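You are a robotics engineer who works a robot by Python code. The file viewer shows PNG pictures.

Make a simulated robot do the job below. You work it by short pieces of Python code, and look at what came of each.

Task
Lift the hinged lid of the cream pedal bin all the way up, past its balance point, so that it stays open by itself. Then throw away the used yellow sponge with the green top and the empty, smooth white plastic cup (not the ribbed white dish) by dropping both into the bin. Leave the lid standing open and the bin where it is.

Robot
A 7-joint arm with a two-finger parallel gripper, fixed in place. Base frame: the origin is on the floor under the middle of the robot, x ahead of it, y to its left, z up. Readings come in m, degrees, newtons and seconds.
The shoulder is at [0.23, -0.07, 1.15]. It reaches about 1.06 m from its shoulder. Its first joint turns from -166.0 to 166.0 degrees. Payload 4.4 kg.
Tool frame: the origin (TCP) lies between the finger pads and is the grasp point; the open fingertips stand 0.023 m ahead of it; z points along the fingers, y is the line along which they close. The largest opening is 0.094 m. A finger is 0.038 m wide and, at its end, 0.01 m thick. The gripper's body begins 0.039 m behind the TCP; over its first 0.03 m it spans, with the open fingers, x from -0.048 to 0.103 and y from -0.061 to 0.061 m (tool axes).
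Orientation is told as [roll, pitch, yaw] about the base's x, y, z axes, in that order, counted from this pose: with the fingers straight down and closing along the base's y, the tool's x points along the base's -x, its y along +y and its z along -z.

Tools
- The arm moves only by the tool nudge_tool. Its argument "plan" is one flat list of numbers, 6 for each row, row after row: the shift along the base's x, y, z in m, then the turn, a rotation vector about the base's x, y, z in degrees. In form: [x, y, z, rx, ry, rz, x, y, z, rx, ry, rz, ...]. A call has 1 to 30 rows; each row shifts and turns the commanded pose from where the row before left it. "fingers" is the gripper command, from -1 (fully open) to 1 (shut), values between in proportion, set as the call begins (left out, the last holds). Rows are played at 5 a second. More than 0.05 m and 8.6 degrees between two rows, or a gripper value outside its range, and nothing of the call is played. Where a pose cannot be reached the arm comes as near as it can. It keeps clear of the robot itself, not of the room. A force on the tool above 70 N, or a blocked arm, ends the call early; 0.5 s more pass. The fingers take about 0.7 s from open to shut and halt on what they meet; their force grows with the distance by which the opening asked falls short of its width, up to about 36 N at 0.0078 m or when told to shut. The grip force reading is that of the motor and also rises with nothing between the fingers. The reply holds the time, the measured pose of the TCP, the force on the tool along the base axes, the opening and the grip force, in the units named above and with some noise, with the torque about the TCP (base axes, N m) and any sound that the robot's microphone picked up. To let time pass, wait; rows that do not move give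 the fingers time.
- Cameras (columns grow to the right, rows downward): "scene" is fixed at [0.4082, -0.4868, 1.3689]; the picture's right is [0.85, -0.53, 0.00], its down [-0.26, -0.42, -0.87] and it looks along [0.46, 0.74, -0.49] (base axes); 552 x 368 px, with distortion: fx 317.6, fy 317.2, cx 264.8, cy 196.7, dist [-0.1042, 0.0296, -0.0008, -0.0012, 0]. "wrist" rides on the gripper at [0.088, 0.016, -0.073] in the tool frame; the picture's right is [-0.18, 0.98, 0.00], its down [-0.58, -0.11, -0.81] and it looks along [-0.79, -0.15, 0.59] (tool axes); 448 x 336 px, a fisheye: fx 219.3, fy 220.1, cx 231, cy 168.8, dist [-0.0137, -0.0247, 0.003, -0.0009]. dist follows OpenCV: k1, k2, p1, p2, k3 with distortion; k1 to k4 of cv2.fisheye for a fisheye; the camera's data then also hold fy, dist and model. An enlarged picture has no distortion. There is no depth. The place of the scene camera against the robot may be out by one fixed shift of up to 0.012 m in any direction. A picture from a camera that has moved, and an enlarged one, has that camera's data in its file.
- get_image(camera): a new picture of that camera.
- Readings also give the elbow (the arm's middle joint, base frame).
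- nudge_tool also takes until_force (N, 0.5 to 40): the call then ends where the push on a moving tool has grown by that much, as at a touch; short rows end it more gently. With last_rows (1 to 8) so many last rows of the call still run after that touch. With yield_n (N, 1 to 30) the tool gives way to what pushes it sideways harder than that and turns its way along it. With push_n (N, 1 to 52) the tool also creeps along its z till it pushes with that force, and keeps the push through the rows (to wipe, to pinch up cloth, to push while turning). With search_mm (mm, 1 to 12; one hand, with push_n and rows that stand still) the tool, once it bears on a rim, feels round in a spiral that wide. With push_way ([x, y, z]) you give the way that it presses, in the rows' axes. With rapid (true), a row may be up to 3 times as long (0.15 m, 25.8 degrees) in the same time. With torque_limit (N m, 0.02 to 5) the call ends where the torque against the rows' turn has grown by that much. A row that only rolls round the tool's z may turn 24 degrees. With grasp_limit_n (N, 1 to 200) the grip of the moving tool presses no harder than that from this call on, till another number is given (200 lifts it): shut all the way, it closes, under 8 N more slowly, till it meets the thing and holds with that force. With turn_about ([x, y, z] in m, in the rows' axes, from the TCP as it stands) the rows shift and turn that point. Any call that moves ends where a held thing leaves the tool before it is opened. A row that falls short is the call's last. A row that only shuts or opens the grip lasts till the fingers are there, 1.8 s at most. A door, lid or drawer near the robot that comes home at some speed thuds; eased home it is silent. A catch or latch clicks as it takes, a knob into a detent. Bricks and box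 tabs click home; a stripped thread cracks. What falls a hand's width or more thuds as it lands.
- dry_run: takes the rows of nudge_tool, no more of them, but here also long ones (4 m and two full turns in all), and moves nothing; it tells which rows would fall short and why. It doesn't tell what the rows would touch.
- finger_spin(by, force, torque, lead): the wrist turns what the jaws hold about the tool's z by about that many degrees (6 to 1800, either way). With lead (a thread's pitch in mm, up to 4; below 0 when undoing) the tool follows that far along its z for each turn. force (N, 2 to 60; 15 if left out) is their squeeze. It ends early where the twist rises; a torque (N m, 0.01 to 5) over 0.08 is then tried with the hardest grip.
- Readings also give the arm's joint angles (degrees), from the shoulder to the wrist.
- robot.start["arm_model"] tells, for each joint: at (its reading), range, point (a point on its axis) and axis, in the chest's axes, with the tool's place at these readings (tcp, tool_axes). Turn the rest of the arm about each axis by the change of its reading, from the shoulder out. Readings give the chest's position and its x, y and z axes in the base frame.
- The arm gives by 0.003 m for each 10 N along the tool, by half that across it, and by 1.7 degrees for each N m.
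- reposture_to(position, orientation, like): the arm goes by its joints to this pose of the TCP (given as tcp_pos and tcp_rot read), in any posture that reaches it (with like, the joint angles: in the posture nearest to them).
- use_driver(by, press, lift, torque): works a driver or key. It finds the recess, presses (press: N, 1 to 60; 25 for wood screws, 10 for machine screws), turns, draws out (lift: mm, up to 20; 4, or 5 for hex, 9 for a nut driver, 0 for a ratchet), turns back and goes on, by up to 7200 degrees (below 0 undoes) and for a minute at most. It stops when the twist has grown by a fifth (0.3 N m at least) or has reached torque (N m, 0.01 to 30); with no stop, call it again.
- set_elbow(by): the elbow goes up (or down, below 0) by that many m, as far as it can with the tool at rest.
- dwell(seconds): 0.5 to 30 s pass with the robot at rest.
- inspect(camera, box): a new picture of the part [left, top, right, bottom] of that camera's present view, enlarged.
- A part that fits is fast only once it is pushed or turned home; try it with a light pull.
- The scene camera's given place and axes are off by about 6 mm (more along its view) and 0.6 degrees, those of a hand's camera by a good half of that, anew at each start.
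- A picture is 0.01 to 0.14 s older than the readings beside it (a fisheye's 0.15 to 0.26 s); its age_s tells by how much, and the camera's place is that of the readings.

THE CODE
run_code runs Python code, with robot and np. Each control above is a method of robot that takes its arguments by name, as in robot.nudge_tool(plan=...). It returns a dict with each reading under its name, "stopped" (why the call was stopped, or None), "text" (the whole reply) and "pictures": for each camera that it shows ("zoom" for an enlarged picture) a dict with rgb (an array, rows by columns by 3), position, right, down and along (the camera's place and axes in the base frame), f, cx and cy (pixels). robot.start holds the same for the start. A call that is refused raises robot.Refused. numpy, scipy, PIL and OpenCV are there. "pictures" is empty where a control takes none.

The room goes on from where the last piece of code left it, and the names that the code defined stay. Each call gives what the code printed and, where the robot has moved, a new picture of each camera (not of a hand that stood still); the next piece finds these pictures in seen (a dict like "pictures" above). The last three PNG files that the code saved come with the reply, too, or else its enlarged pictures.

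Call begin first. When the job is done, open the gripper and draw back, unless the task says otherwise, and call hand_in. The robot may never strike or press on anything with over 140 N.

Request:
begin()

```text
The code runs in /workdir/runs/start0.
time: 0.0
tcp_pos: [0.476, 0.3188, 1.2253]
tcp_rot: [0.0, 0.2, -0.1]
force: [-0.7, 0.4, 0.6]
wrist_torque: [0.0, 0.02, 0.03]
width: 0.0938
grip_force: 0.0
joint angles: [-57.3, 7.0, 0.5, 118.3, -0.1, 54.7, 57.9]
elbow: [0.2828, 0.0135, 1.6087]
chest position: [0.2306, 0.0013, 1.1495]
chest axes: [[1.0, 0.0, -0.001], [0.0, 1.0, -0.0002], [0.001, 0.0002, 1.0]]
at 0 s; pictures: scene, wrist
```

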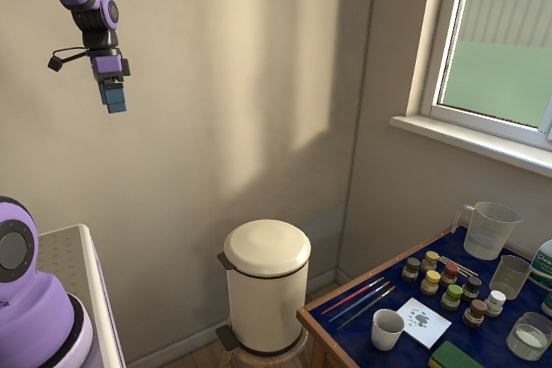

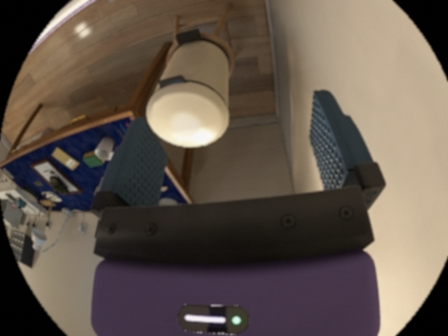

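```python
for k,v in robot.start.items():
    if k!='pictures': print(k,v)
for k,p in robot.start['pictures'].items():
    print(k,{a:b for a,b in p.items() if a!='rgb'})
r=robot.inspect(camera='scene',box=[190,200,340,368])
print({a:b for a,b in r['pictures']['zoom'].items() if a!='rgb'}, r['pictures']['zoom']['rgb'].shape)
r=robot.inspect(camera='scene',box=[340,200,552,368])
r=robot.inspect(camera='wrist',box=[0,90,170,270])
```

```text
stopped None
text time: 0.0
tcp_pos: [0.476, 0.3188, 1.2253]
tcp_rot: [0.0, 0.2, -0.1]
force: [-0.7, 0.4, 0.6]
wrist_torque: [0.0, 0.02, 0.03]
width: 0.0938
grip_force: 0.0
joint angles: [-57.3, 7.0, 0.5, 118.3, -0.1, 54.7, 57.9]
elbow: [0.2828, 0.0135, 1.6087]
chest position: [0.2306, 0.0013, 1.1495]
chest axes: [[1.0, 0.0, -0.001], [0.0, 1.0, -0.0002], [0.001, 0.0002, 1.0]]
time 0.0
tcp_pos [0.476, 0.3188, 1.2253]
tcp_rot [0.0, 0.2, -0.1]
force [-0.7, 0.4, 0.6]
wrist_torque [0.0, 0.02, 0.03]
width 0.0938
grip_force 0.0
joint angles [-57.3, 7.0, 0.5, 118.3, -0.1, 54.7, 57.9]
elbow [0.2828, 0.0135, 1.6087]
chest position [0.2306, 0.0013, 1.1495]
chest axes [[1.0, 0.0, -0.001], [0.0, 1.0, -0.0002], [0.001, 0.0002, 1.0]]
arm_model {'at': [-57.34, 7.01, 0.51, 118.31, -0.08, 54.68, 57.89], 'range': [[-164.0, 164.0], [-84.0, 118.0], [-147.0, 147.0], [2.0, 147.0], [-164.0, 164.0], [-115.0, 115.0], [-172.0, 172.0]], 'point': [[-0.001, -0.0702, -0.1595], [-0.0012, -0.0703, 0.0005], [0.0079, -0.0559, 0.1394], [0.0512, 0.0127, 0.4584], [0.1216, 0.1246, 0.4161], [0.2437, 0.319, 0.2537], [0.2438, 0.3191, 0.1837]], 'axis': [[0.001, 0.0002, -1.0], [-0.8419, 0.5397, -0.0007], [0.0649, 0.1025, 0.9926], [-0.8466, 0.5322, 0.0004], [0.4343, 0.6913, -0.5775], [-0.847, 0.5316, -0.0007], [0.001, 0.0003, -1.0]], 'slides': [False, False, False, False, False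, False, False], 'tcp': [0.2439, 0.3191, 0.0767], 'tool_axes': [[-1.0, 0.0001, -0.001], [0.0001, 1.0, 0.0003], [0.001, 0.0003, -1.0]]}
scene {'position': array([ 0.4082, -0.4868,  1.3689]), 'right': array([ 0.8498, -0.5271,  0.    ]), 'down': array([-0.2596, -0.4186, -0.8703]), 'along': array([ 0.4587,  0.7396, -0.4926]), 'f': 317.6, 'cx': 264.8, 'cy': 196.7, 'fy': 317.2, 'dist': array([-0.1042,  0.0296, -0.0008, -0.0012,  0.    ]), 'model': 'radial', 'age_s': 0.082}
wrist {'position': array([0.3894, 0.3356, 1.297 ]), 'right': array([ 1.860e-01,  9.826e-01, -5.000e-04]), 'down': array([ 0.5826, -0.1097,  0.8053]), 'along': array([ 0.7912, -0.15  , -0.5929]), 'f': 219.3, 'cx': 231.0, 'cy': 168.8, 'fy': 220.1, 'dist': array([-0.0137, -0.0247,  0.003 , -0.0009]), 'model': 'fisheye', 'age_s': 0.185}
{'position': array([ 0.4082, -0.4868,  1.3689]), 'right': array([ 0.8498, -0.5271,  0.    ]), 'down': array([-0.2596, -0.4186, -0.8703]), 'along': array([ 0.4587,  0.7396, -0.4926]), 'f': 676.3, 'cx': 275.0, 'cy': -7.1, 'age_s': 0.082} (372, 552, 3)
at 0 s; pictures: 002_zoom.png, 003_zoom.png, 004_zoom.png
```

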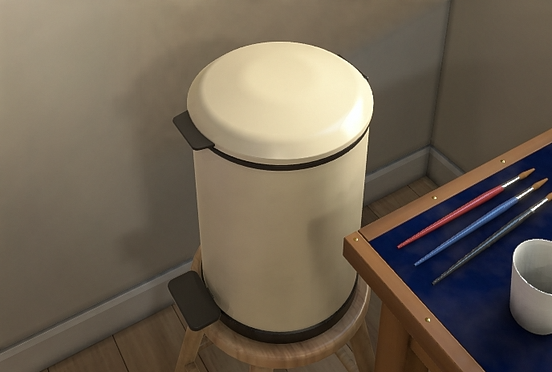

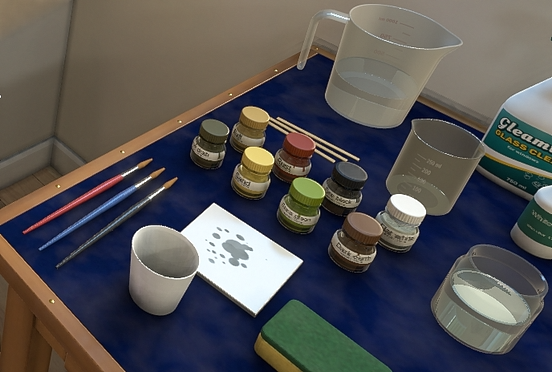

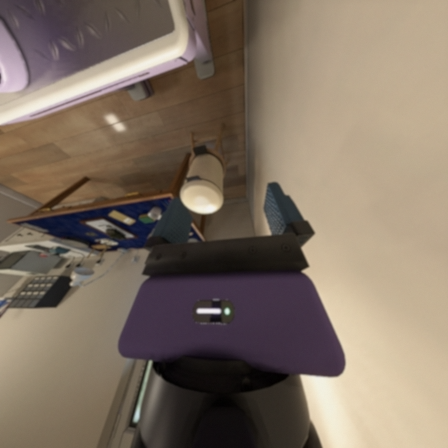

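```python
import cv2
from PIL import Image
from scipy.spatial.transform import Rotation as Rot
def ray(p,u,v):
    m=p.get('model')
    K=np.array([[p['f'],0,p['cx']],[0,p.get('fy',p['f']),p['cy']],[0,0,1.]])
    pt=np.array([[[u,v]]],float)
    if m=='fisheye':
        xd=np.array([(u-p['cx'])/p['f'],(v-p['cy'])/p['fy']]); td=np.linalg.norm(xd); k=p['dist']; t=td
        for _ in range(30):
            f=t*(1+k[0]*t**2+k[1]*t**4+k[2]*t**6+k[3]*t**8)-td
            df=1+3*k[0]*t**2+5*k[1]*t**4+7*k[2]*t**6+9*k[3]*t**8
            t-=f/df
        c=np.array([*(np.sin(t)*xd/max(td,1e-9)),np.cos(t)])
    elif m=='radial':
        x=cv2.undistortPoints(pt,K,np.array(p['dist']))[0,0]; c=np.array([x[0],x[1],1])
    else:
        c=np.array([(u-p['cx'])/p['f'],(v-p['cy'])/p.get('fy',p['f']),1])
    d=c[0]*np.array(p['right'])+c[1]*np.array(p['down'])+c[2]*np.array(p['along'])
    return np.array(p['position']),d/np.linalg.norm(d)
def proj(p,P):
    P=np.atleast_2d(P)-p['position']
    c=np.stack([P@p['right'],P@p['down'],P@p['along']],1)
    m=p.get('model')
    if m=='fisheye':
        r=np.hypot(c[:,0],c[:,1]);t=np.arctan2(r,c[:,2]);k=p['dist']
        td=t*(1+k[0]*t**2+k[1]*t**4+k[2]*t**6+k[3]*t**8)
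        x=c[:,:2]/np.maximum(r,1e-9)[:,None]*td[:,None]
    else:
        x=c[:,:2]/c[:,2:]
        if m=='radial':
            k=p['dist'];r2=(x**2).sum(1);g=1+k[0]*r2+k[1]*r2**2+k[4]*r2**3
            x=np.stack([x[:,0]*g+2*k[2]*x[:,0]*x[:,1]+k[3]*(r2+2*x[:,0]**2),x[:,1]*g+k[2]*(r2+2*x[:,1]**2)+2*k[3]*x[:,0]*x[:,1]],1)
    return np.stack([x[:,0]*p['f']+p['cx'],x[:,1]*p.get('fy',p['f'])+p['cy']],1)
def tri(*obs):
    A=np.zeros((3,3));b=np.zeros(3);rs=[ray(*o) for o in obs]
    for o,d in rs:
        M=np.eye(3)-np.outer(d,d);A+=M;b+=M@o
    X=np.linalg.solve(A,b)
    return X.round(4),[round(float(np.linalg.norm(np.cross(X-o,d))),4) for o,d in rs]
def onz(p,u,v,z):
    o,d=ray(p,u,v);return (o+d*(z-o[2])/d[2]).round(4)
S0=robot.start['pictures']['scene'];W0=robot.start['pictures']['wrist']
print('lid',tri((S0,266,243),(W0,189,116)))
print('tab',tri((S0,225,261),(W0,172,81)))
print('pedal',tri((S0,226,337),(W0,189,37)))
print('cup',tri((S0,388,321),(W0,103,153)))
print('sponge',tri((S0,453,362),(W0,92,160)))
print('tablecorner',tri((S0,297,312),(W0,134,111)))
for uv in [(130,368),(225,330)]: print(onz(S0,*uv,0.08))
for uv in [(268,10),(275,80),(277,118)]: print(onz(W0,*uv,0.0))
Image.fromarray(W0['rgb']).resize((1344,1008),Image.BICUBIC).save('w.png')
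Image.fromarray(S0['rgb']).resize((1380,920),Image.BICUBIC).save('s.png')
```

```text
lid (array([0.7886, 0.1325, 0.7947]), [0.0101, 0.0101])
tab (array([0.6555, 0.1265, 0.7948]), [0.0079, 0.0079])
pedal (array([0.6368, 0.1285, 0.4813]), [0.0068, 0.0068])
cup (array([ 0.8535, -0.2543,  0.8146]), [0.0079, 0.0079])
sponge (array([ 0.9084, -0.3841,  0.7843]), [0.0074, 0.0074])
tablecorner (array([ 0.7558, -0.0739,  0.7333]), [0.0036, 0.0036])
[0.3221 0.4765 0.08  ]
[0.7637 0.4469 0.08  ]
[0.6824 0.4914 0.    ]
[1.184  0.4873 0.    ]
[1.5327 0.4836 0.    ]
at 0 s; pictures: w.png, s.png
```

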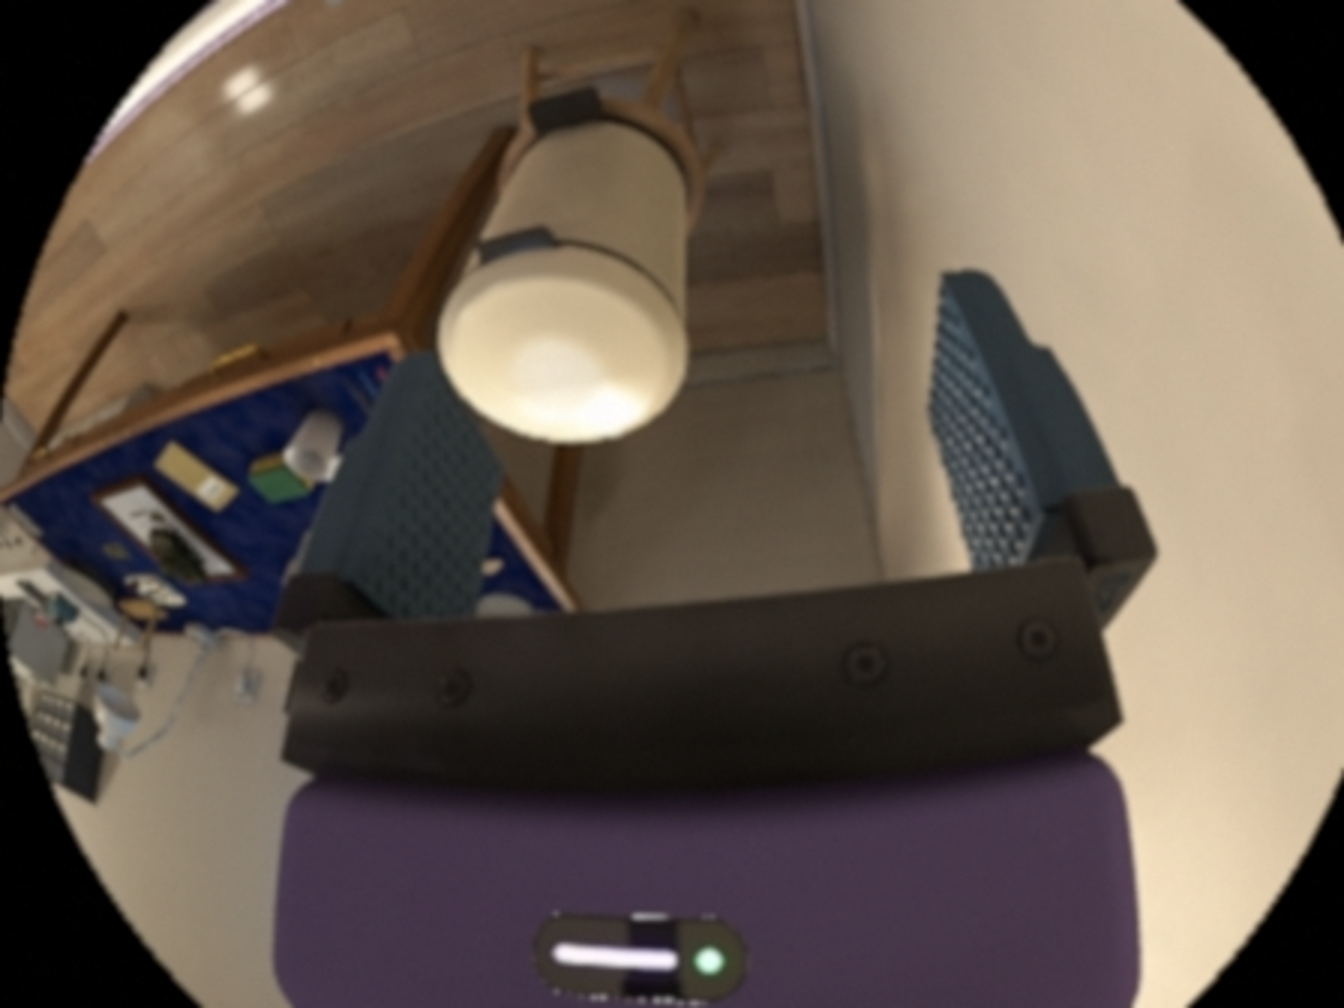

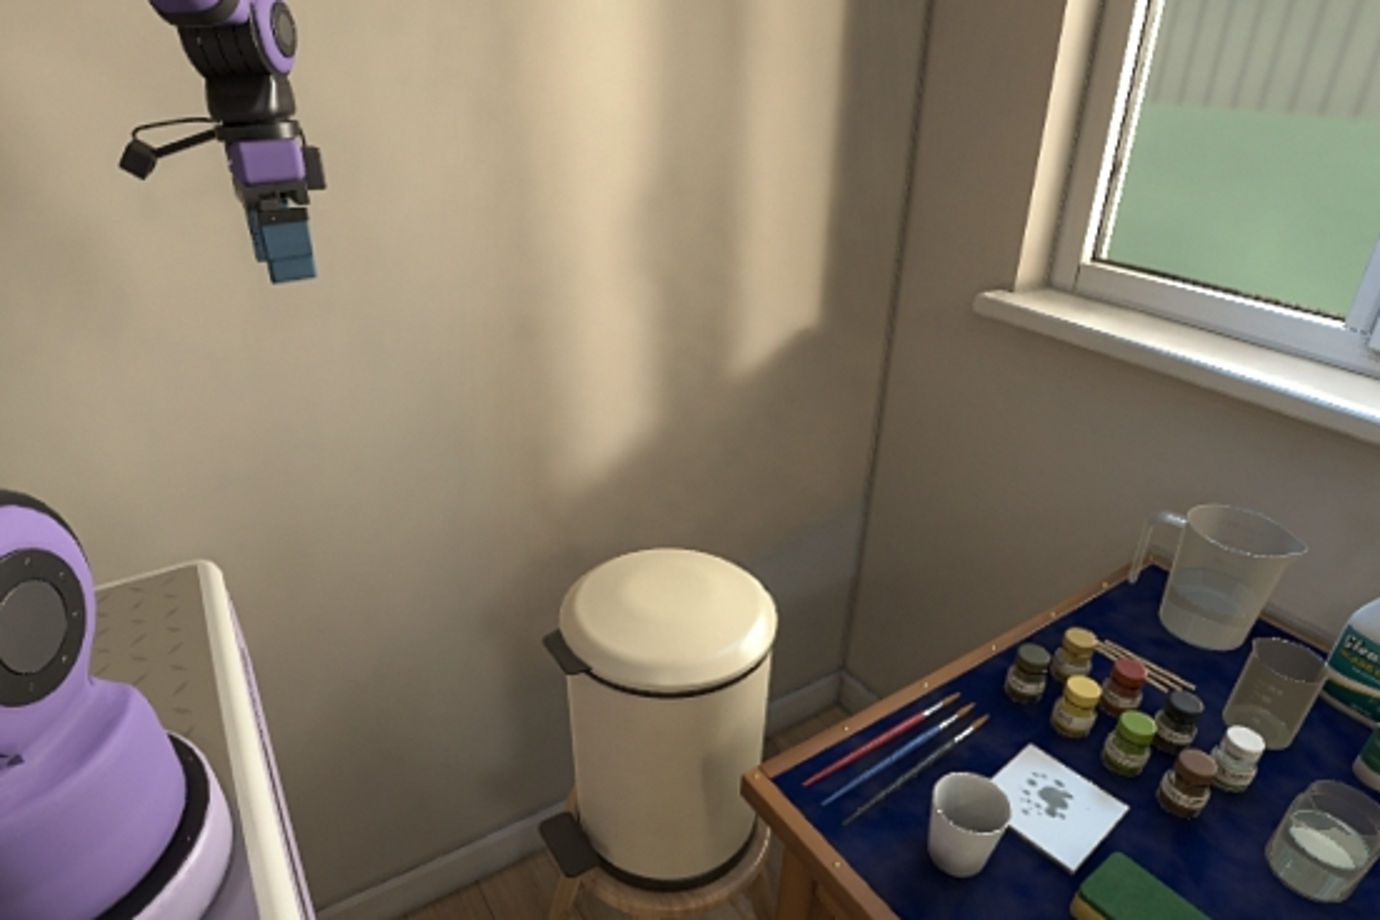

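```python
R0=np.diag([-1.,1,-1])
def RR(rpy): return Rot.from_euler('xyz',rpy,degrees=True)
last=robot.start
def show(r):
    print({k:r.get(k) for k in ['time','tcp_pos','tcp_rot','force','wrist_torque','width','grip_force','joint angles','elbow','stopped']})
    for l in r['text'].split('\n'):
        if l.split(':')[0] not in ['time','tcp_pos','tcp_rot','force','wrist_torque','width','grip_force','joint angles','elbow','chest position','chest axes']: print('  >',l)
def rows_to(p0,r0,p1,r1,step=0.03,ang=6):
    d=np.array(p1,float)-np.array(p0); rv=(RR(r1)*RR(r0).inv()).as_rotvec(degrees=True)
    n=int(max(1,np.ceil(np.linalg.norm(d)/step),np.ceil(np.linalg.norm(rv)/ang)))
    return [list(d/n)+list(rv/n)]*n
def play(rows,**kw):
    global last
    for i in range(0,len(rows),30):
        last=robot.nudge_tool(plan=[float(x) for row in rows[i:i+30] for x in row],**kw)
        if last['stopped']: break
    return last
def go(p,r=None,step=0.03,ang=6,quiet=False,**kw):
    if r is None: r=last['tcp_rot']
    play(rows_to(last['tcp_pos'],last['tcp_rot'],p,r,step,ang),**kw)
    if not quiet: show(last)
    return last
def dry(*poses):
    p,r=last['tcp_pos'],last['tcp_rot'];rows=[]
    for p1,r1 in poses:
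        rows+=rows_to(p,r,p1,r1,9,999);p,r=p1,r1
    print(robot.dry_run(plan=[float(x) for row in rows for x in row])['text'])
def big(p,name,s=3,box=None):
    im=Image.fromarray(p['rgb'])
    if box: im=im.crop(box)
    im.resize((im.width*s,im.height*s),Image.BICUBIC).save(name)
V={}
def snap(n):
    V[n]=robot.get_image(camera='wrist')['pictures']['wrist'];return V[n]
go([0.60,0.13,1.02],[0,15,0])
big(snap('a'),'a.png')
```

```text
{'time': 3.3, 'tcp_pos': [0.5981, 0.1279, 1.0191], 'tcp_rot': [0.1, 15.1, 0.2], 'force': [0.6, -0.2, 0.4], 'wrist_torque': [0.02, 0.01, -0.01], 'width': 0.0938, 'grip_force': 0.1, 'joint angles': [-29.0, 26.7, -3.9, 128.4, 12.9, 39.4, 14.0], 'elbow': [0.4473, 0.0466, 1.5474], 'stopped': None}
  > joints allow a turn about the tool's z of: [210.0, -260.0]
at 3 s; pictures: scene, wrist, a.png
```

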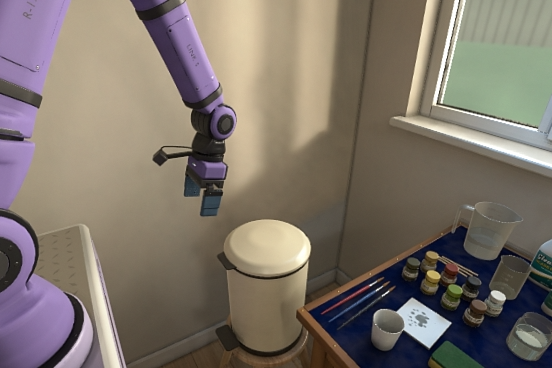

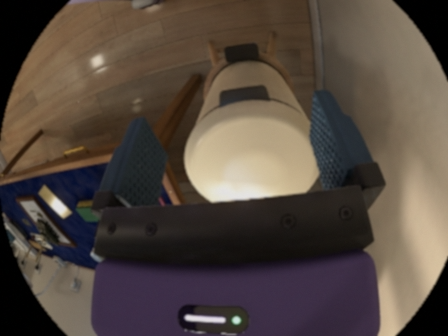

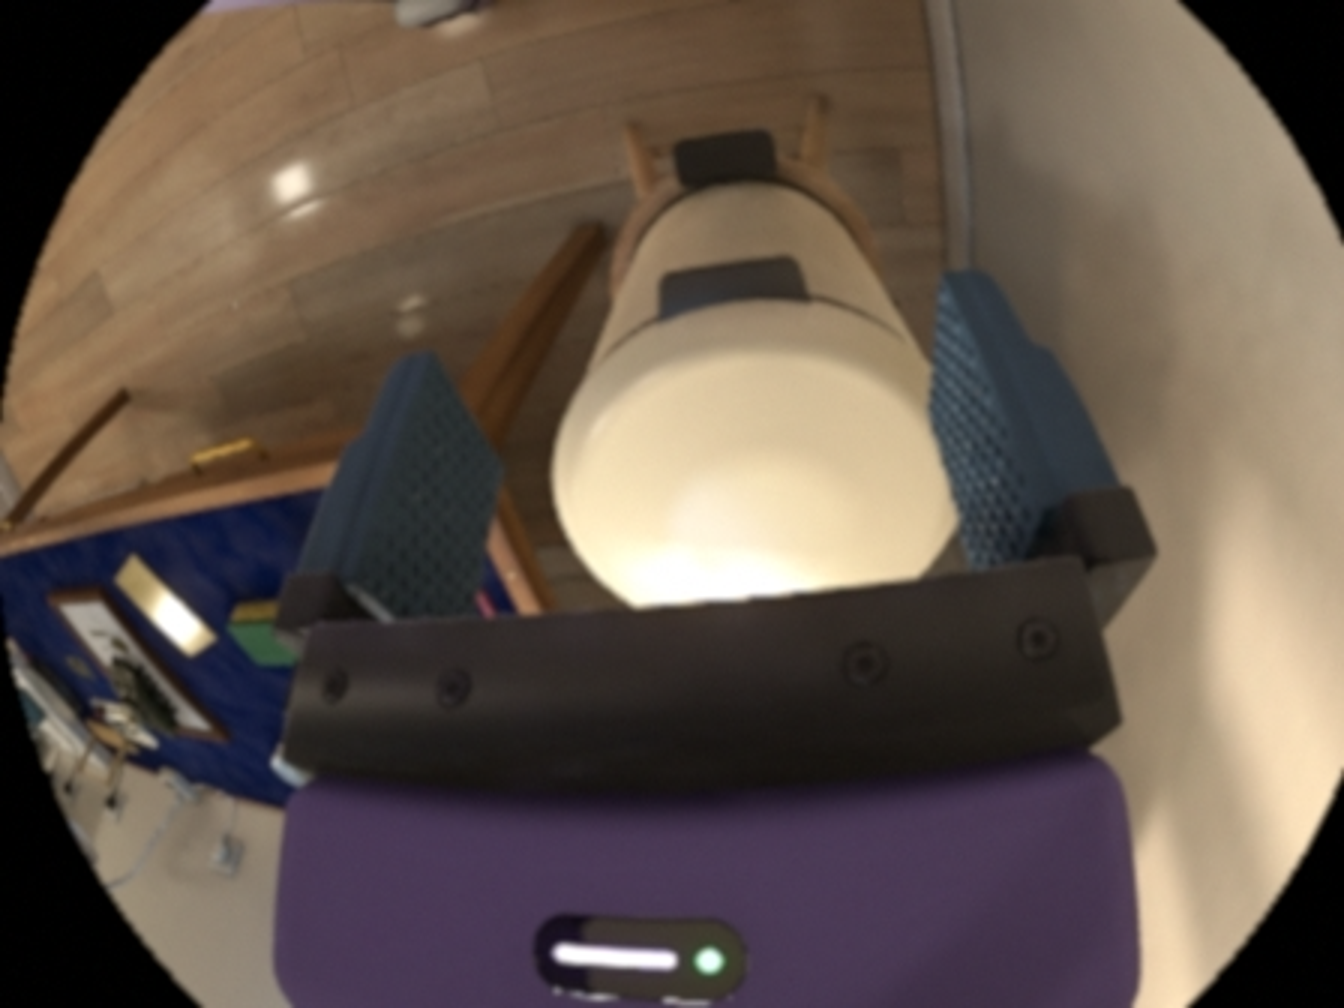

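```python
go([0.80,0.13,1.0],[0,-5,0])
big(snap('b'),'b.png')
go([0.95,0.13,1.0],[0,0,0])
big(snap('c'),'c.png')
```

```text
{'time': 5.2, 'tcp_pos': [0.7997, 0.1313, 1.0008], 'tcp_rot': [-0.1, -5.1, -0.1], 'force': [0.3, 0.2, 0.3], 'wrist_torque': [-0.02, -0.02, 0.0], 'width': 0.0938, 'grip_force': 0.0, 'joint angles': [-27.7, 37.9, -10.1, 107.6, 8.6, 30.4, 12.9], 'elbow': [0.515, 0.0705, 1.4948], 'stopped': None}
  > joints allow a turn about the tool's z of: [200.0, -240.0]
{'time': 6.8, 'tcp_pos': [0.9485, 0.1316, 1.0017], 'tcp_rot': [0.0, -0.1, -0.2], 'force': [-0.4, 0.2, 0.6], 'wrist_torque': [0.01, -0.01, -0.01], 'width': 0.0938, 'grip_force': 0.1, 'joint angles': [-20.6, 52.4, -8.5, 76.0, 8.6, 52.0, 10.3], 'elbow': [0.6043, 0.0628, 1.4027], 'stopped': None}
  > joints allow a turn about the tool's z of: [190.0, -220.0]
at 7 s; pictures: scene, wrist, b.png, c.png
```

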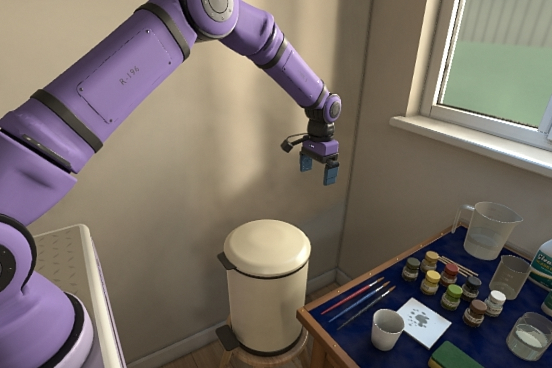

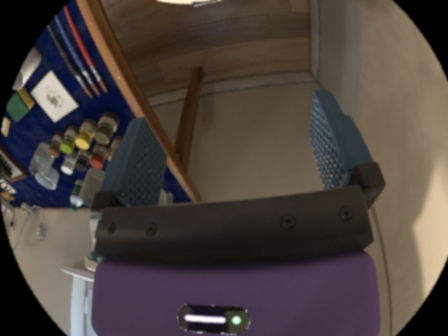

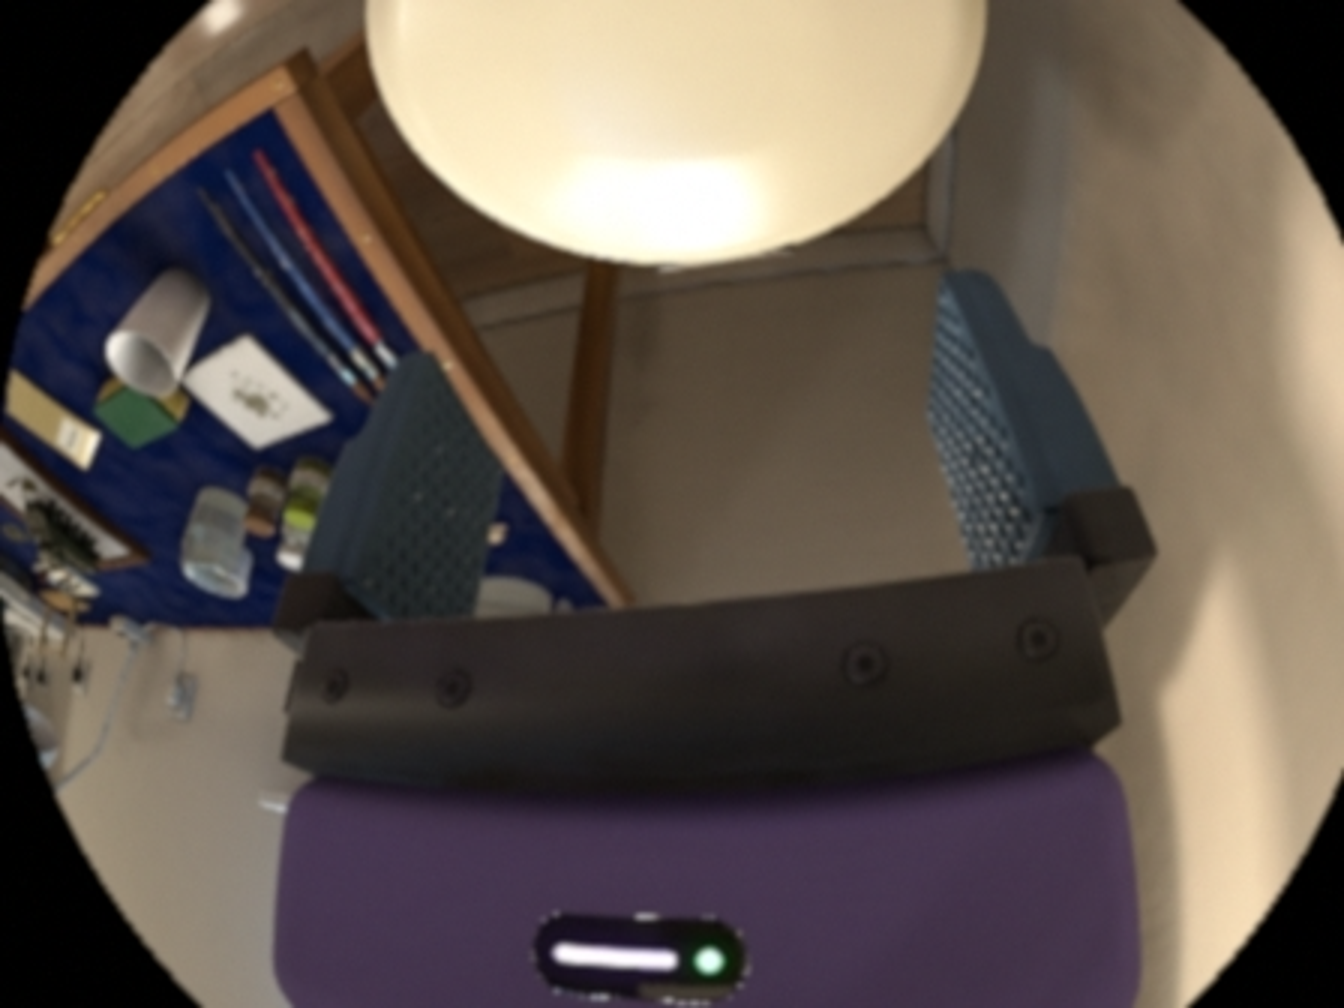

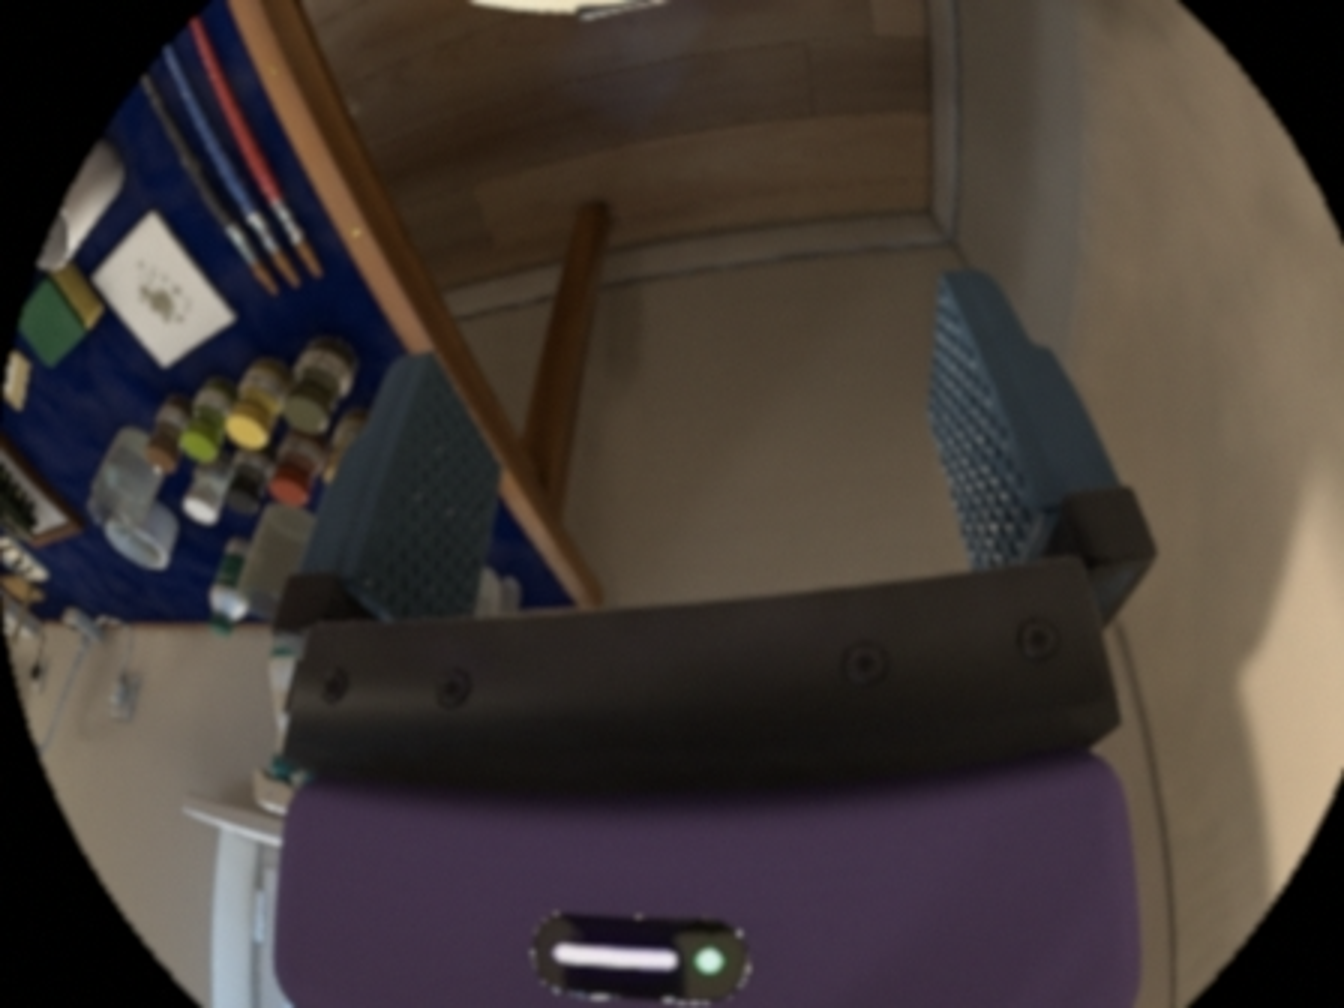

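```python
go([0.93,0.13,0.98],[0,48,0])
big(snap('d'),'d.png')
go([0.85,0.05,0.98],[0,20,40])
go([0.82,0.02,0.95],[0,15,90])
big(snap('e'),'e.png')
```

```text
{'time': 9.0, 'tcp_pos': [0.9324, 0.1279, 0.9789], 'tcp_rot': [0.5, 47.8, 0.4], 'force': [0.8, -0.6, 0.3], 'wrist_torque': [0.02, 0.0, 0.0], 'width': 0.0938, 'grip_force': 0.0, 'joint angles': [-14.1, 74.8, -2.3, 39.4, 12.6, 112.4, 12.1], 'elbow': [0.6784, 0.0384, 1.2319], 'stopped': None}
  > joints allow a turn about the tool's z of: [160.0, -200.0]
{'time': 11.3, 'tcp_pos': [0.8483, 0.0513, 0.9815], 'tcp_rot': [-0.2, 19.9, 40.0], 'force': [0.6, -0.6, -0.4], 'wrist_torque': [0.0, 0.0, 0.01], 'width': 0.0938, 'grip_force': 0.0, 'joint angles': [-16.1, 48.2, -3.6, 90.1, -7.4, 59.7, -22.0], 'elbow': [0.5892, 0.0285, 1.4288], 'stopped': None}
  > joints allow a turn about the tool's z of: [240.0, -190.0]
{'time': 13.5, 'tcp_pos': [0.8232, 0.0196, 0.9475], 'tcp_rot': [0.1, 14.9, 89.9], 'force': [-0.4, 0.3, 0.8], 'wrist_torque': [0.02, -0.02, 0.0], 'width': 0.0938, 'grip_force': 0.1, 'joint angles': [-11.1, 44.6, 2.4, 104.3, -27.3, 37.8, -54.4], 'elbow': [0.582, 0.0004, 1.4558], 'stopped': None}
  > joints allow a turn about the tool's z of: [300.0, -140.0]
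at 13 s; pictures: scene, wrist, d.png, e.png
```

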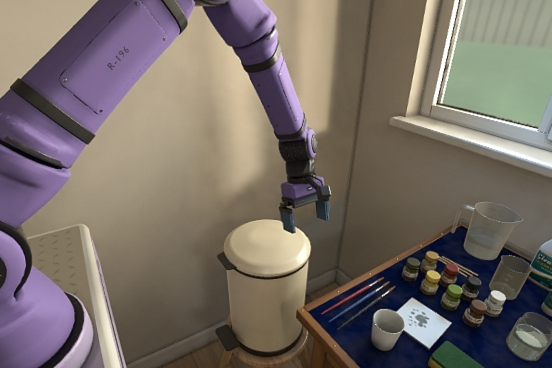

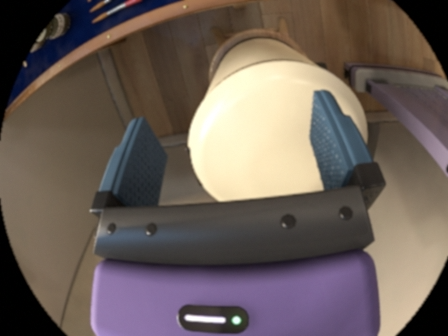

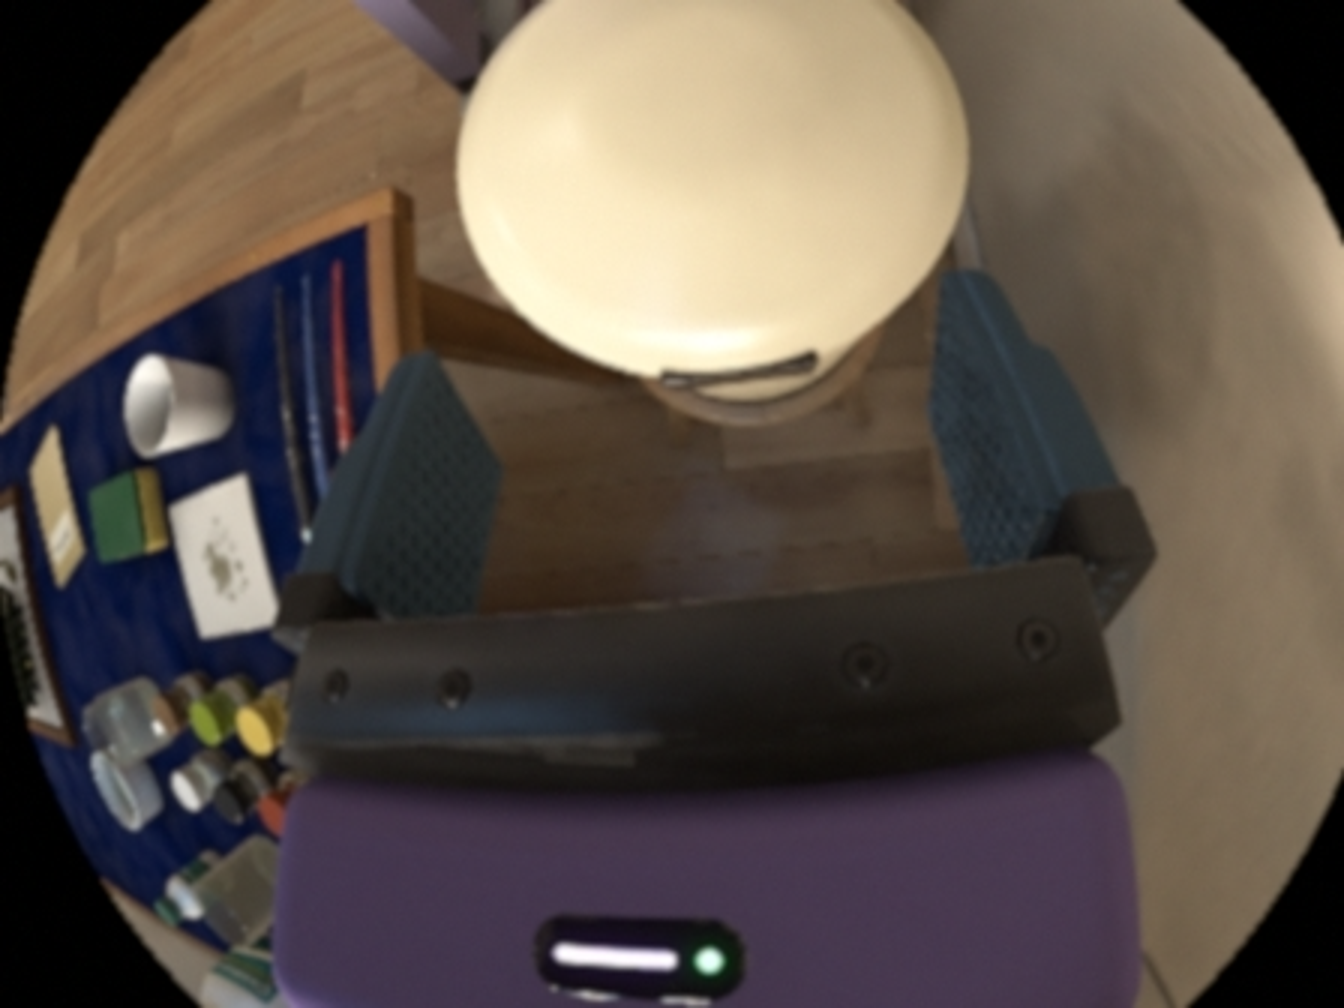

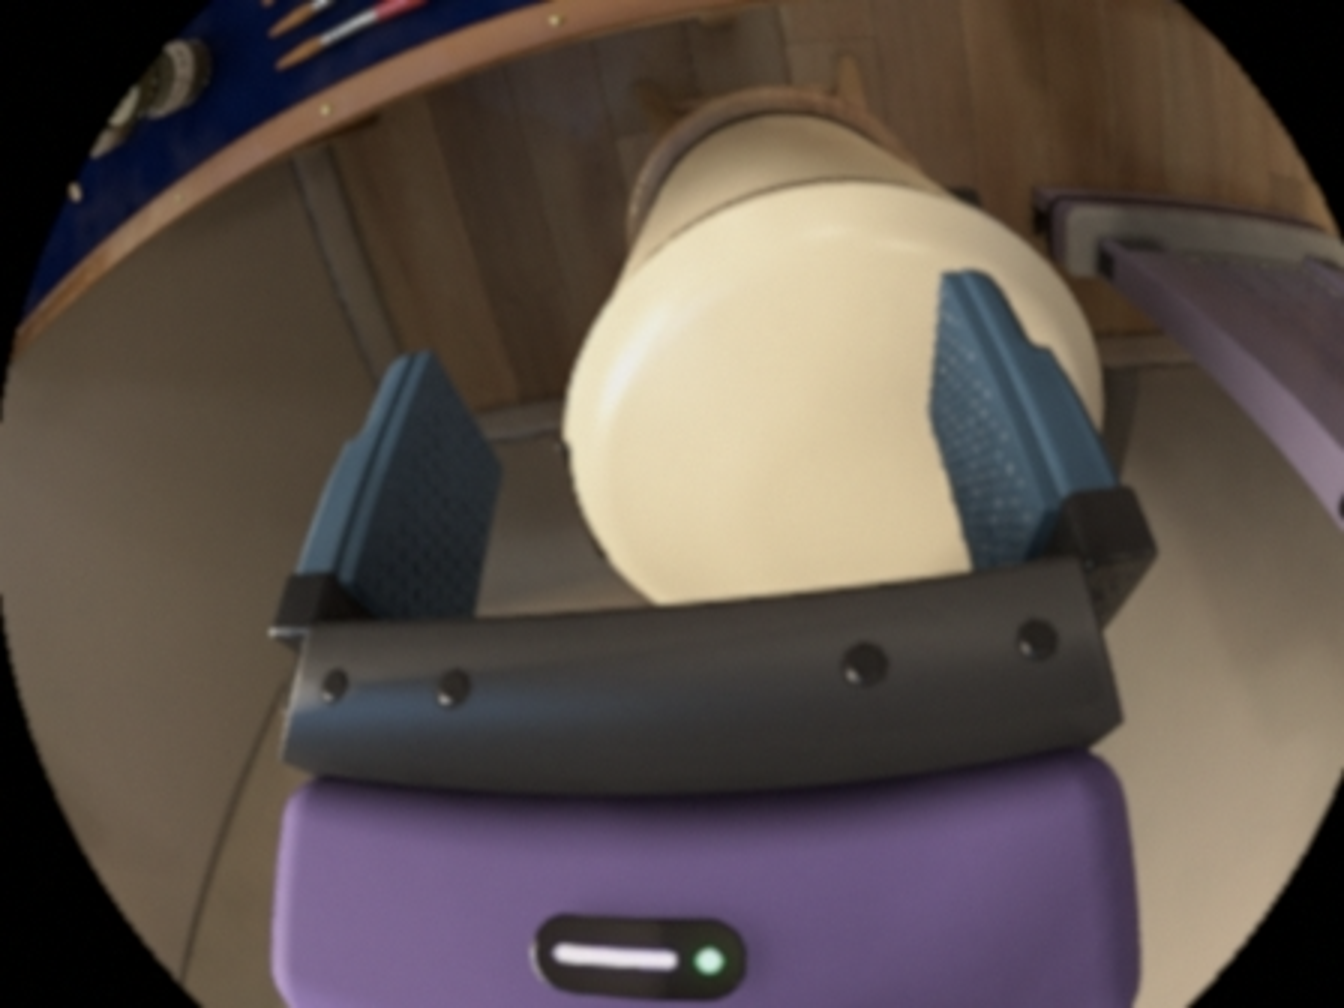

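```python
def T(*o): return tri(*[(V[n],(u+.5)/3-.5,(v+.5)/3-.5) for n,u,v in o])
print('hingeR',T(('d',665,378),('c',582,15),('e',562,445),('b',660,268)))
print('hingeL',T(('d',818,358),('c',668,0),('e',603,555),('b',795,248)))
go([0.65,0.02,0.93],[0,10,90])
go([0.62,0.03,0.86],[0,0,75])
big(snap('f'),'f.png')
go([0.56,0.07,0.86],[0,0,35])
go([0.56,0.125,0.85],[0,0,0])
big(snap('g'),'g.png')
```

```text
hingeR (array([0.9016, 0.0964, 0.8078]), [0.0028, 0.0016, 0.0037, 0.0017])
hingeL (array([0.899 , 0.1523, 0.8177]), [0.0114, 0.0207, 0.0016, 0.0109])
{'time': 15.3, 'tcp_pos': [0.6488, 0.021, 0.9319], 'tcp_rot': [-0.3, 10.3, 90.0], 'force': [-0.7, -0.4, 0.5], 'wrist_torque': [0.0, 0.03, -0.01], 'width': 0.0938, 'grip_force': 0.1, 'joint angles': [-18.4, 36.0, -2.2, 132.1, -31.4, 17.0, -43.0], 'elbow': [0.5232, 0.0248, 1.5038], 'stopped': None}
  > joints allow a turn about the tool's z of: [310.0, -160.0]
{'time': 16.6, 'tcp_pos': [0.6219, 0.0291, 0.8605], 'tcp_rot': [0.2, 0.1, 75.3], 'force': [0.7, 0.5, 0.5], 'wrist_torque': [-0.02, -0.03, 0.01], 'width': 0.0938, 'grip_force': 0.1, 'joint angles': [-14.1, 44.8, 0.2, 134.8, -24.7, 0.7, -36.2], 'elbow': [0.5773, 0.0151, 1.4514], 'stopped': None}
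  > joints allow a turn about the tool's z of: [320.0, -190.0]
{'time': 18.3, 'tcp_pos': [0.5586, 0.0702, 0.8613], 'tcp_rot': [0.1, 0.2, 34.8], 'force': [-0.4, 0.1, 0.1], 'wrist_torque': [0.01, 0.01, 0.01], 'width': 0.0938, 'grip_force': 0.0, 'joint angles': [-22.8, 44.3, 0.1, 141.3, -0.1, -5.6, -11.9], 'elbow': [0.5571, 0.0711, 1.4536], 'stopped': None}
  > joints allow a turn about the tool's z of: [270.0, -250.0]
{'time': 19.9, 'tcp_pos': [0.5583, 0.1241, 0.8464], 'tcp_rot': [-0.2, -0.1, 0.0], 'force': [0.3, 0.6, -0.6], 'wrist_torque': [-0.03, -0.01, 0.0], 'width': 0.0938, 'grip_force': 0.1, 'joint angles': [-29.0, 46.6, 1.9, 137.3, 21.5, -4.1, 8.9], 'elbow': [0.5545, 0.1117, 1.4389], 'stopped': None}
  > joints allow a turn about the tool's z of: [230.0, -290.0]
at 20 s; pictures: scene, wrist, f.png, g.png
```

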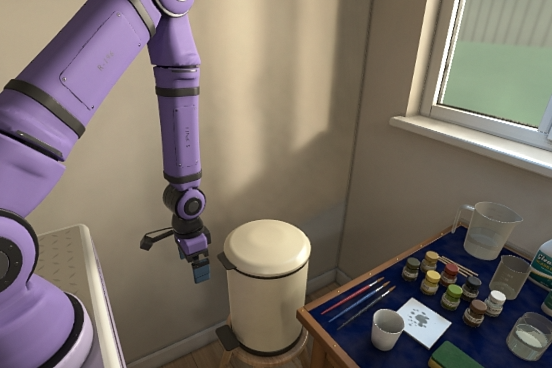

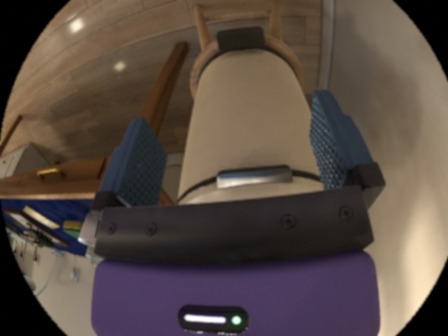

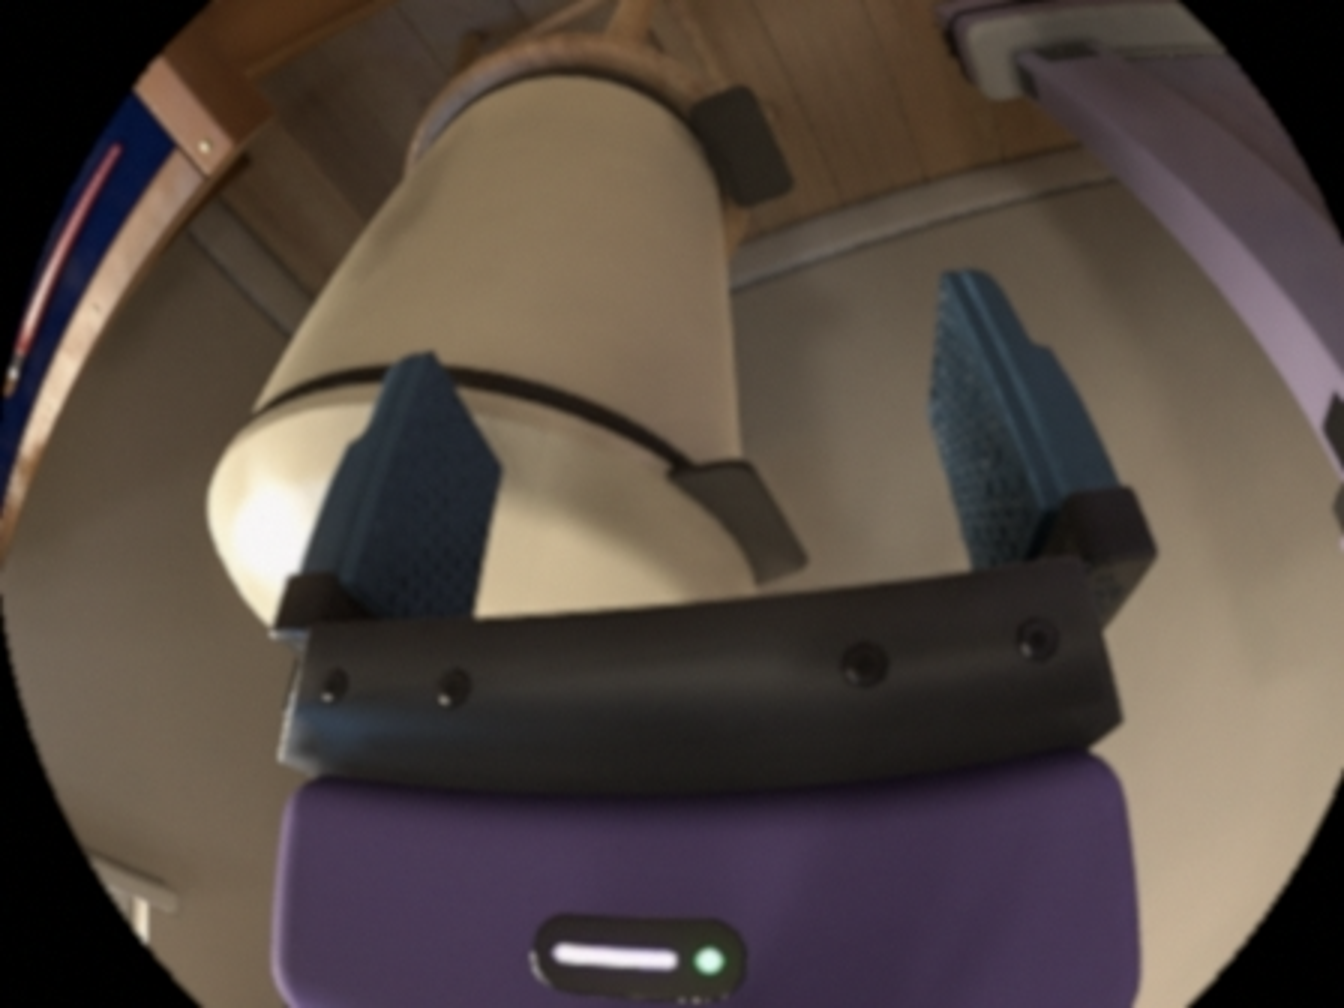

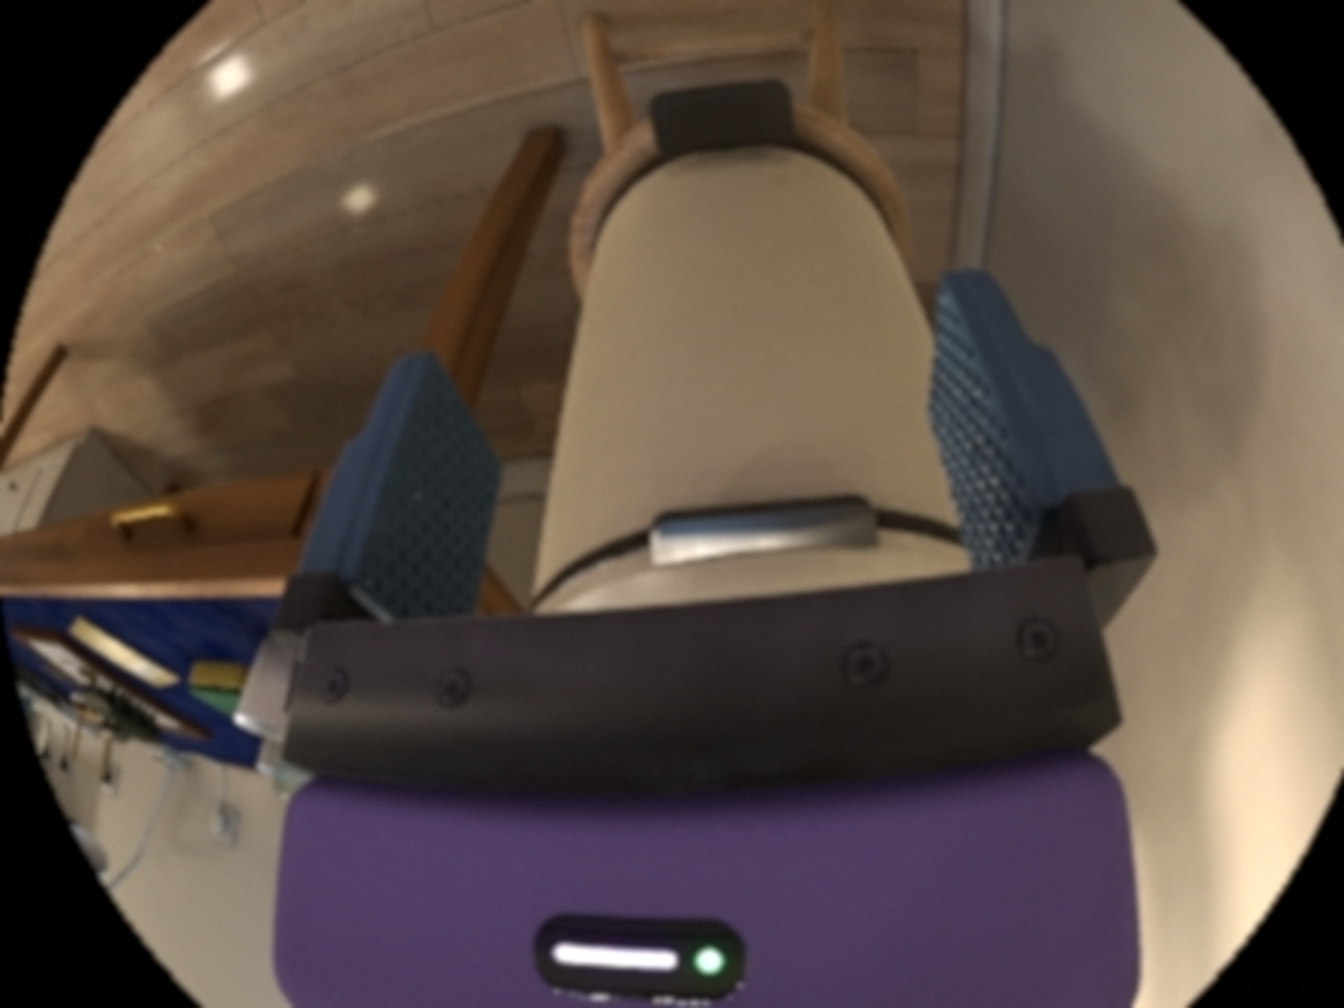

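```python
print('tab front R',T(('a',660,275),('f',750,460),('g',652,518)))
print('tab front L',T(('a',797,256),('f',810,565),('g',872,499)))
print('tab root R',T(('a',659,318),('f',668,478),('g',652,564)))
print('tab root L',T(('a',811,301),('f',757,585),('g',877,546)))
print('pedal R',T(('a',674,142),('f',748,83),('g',650,95)))
print('pedal L',T(('a',773,129),('f',797,187),('g',788,79)))
print('hingeL',T(('d',818,358),('e',603,555),('b',795,248)))
from scipy.optimize import least_squares
E={'a':[(553,470),(575,545),(630,603),(925,572),(955,530)],
'b':[(366,20),(400,140),(500,220),(600,259),(850,220),(950,130),(986,20)],
'd':[(458,170),(480,80),(490,270),(560,342),(620,370),(880,322),(950,230),(968,150),(940,50)],
'e':[(565,420),(590,330),(700,225),(850,182),(1000,220),(1090,330),(1103,400),(620,575)],
'f':[(208,500),(230,575),(225,450)]}
def res(x):
    o=[]
    for n,l in E.items():
        for u,v in l:
            P=onz(V[n],(u+.5)/3-.5,(v+.5)/3-.5,x[2]) if False else None
            c,d=ray(V[n],(u+.5)/3-.5,(v+.5)/3-.5);P=c+d*(x[2]-c[2])/d[2]
            o.append(np.hypot(P[0]-x[0],P[1]-x[1])-x[3])
    return o
s=least_squares(res,[.79,.13,.8,.11]);print(s.x,np.round(s.fun,3))
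robot.inspect(camera='scene',box=[205,205,325,295])
```

```text
tab front R (array([0.6351, 0.0952, 0.7998]), [0.0014, 0.0006, 0.0012])
tab front L (array([0.6356, 0.1632, 0.8005]), [0.0019, 0.0012, 0.0016])
tab root R (array([0.6591, 0.0898, 0.8016]), [0.0022, 0.0022, 0.001])
tab root L (array([0.6595, 0.1664, 0.8021]), [0.0011, 0.0008, 0.0009])
pedal R (array([0.606 , 0.0835, 0.4742]), [0.0021, 0.0023, 0.0014])
pedal L (array([0.6067, 0.1759, 0.4776]), [0.0016, 0.0008, 0.0012])
hingeL (array([0.9016, 0.1627, 0.8074]), [0.0035, 0.0033, 0.0014])
[0.77975874 0.12858935 0.80595806 0.12617918] [ 0.001 -0.001 -0.001 -0.002 -0.001 -0.002  0.002 -0.001  0.001  0.001
  0.001  0.    -0.     0.002 -0.004 -0.003 -0.003 -0.002 -0.002  0.
  0.004  0.002  0.003  0.002  0.002  0.002 -0.001 -0.003  0.002 -0.001
  0.001  0.001]
at 20 s; pictures: 026_zoom.png
```

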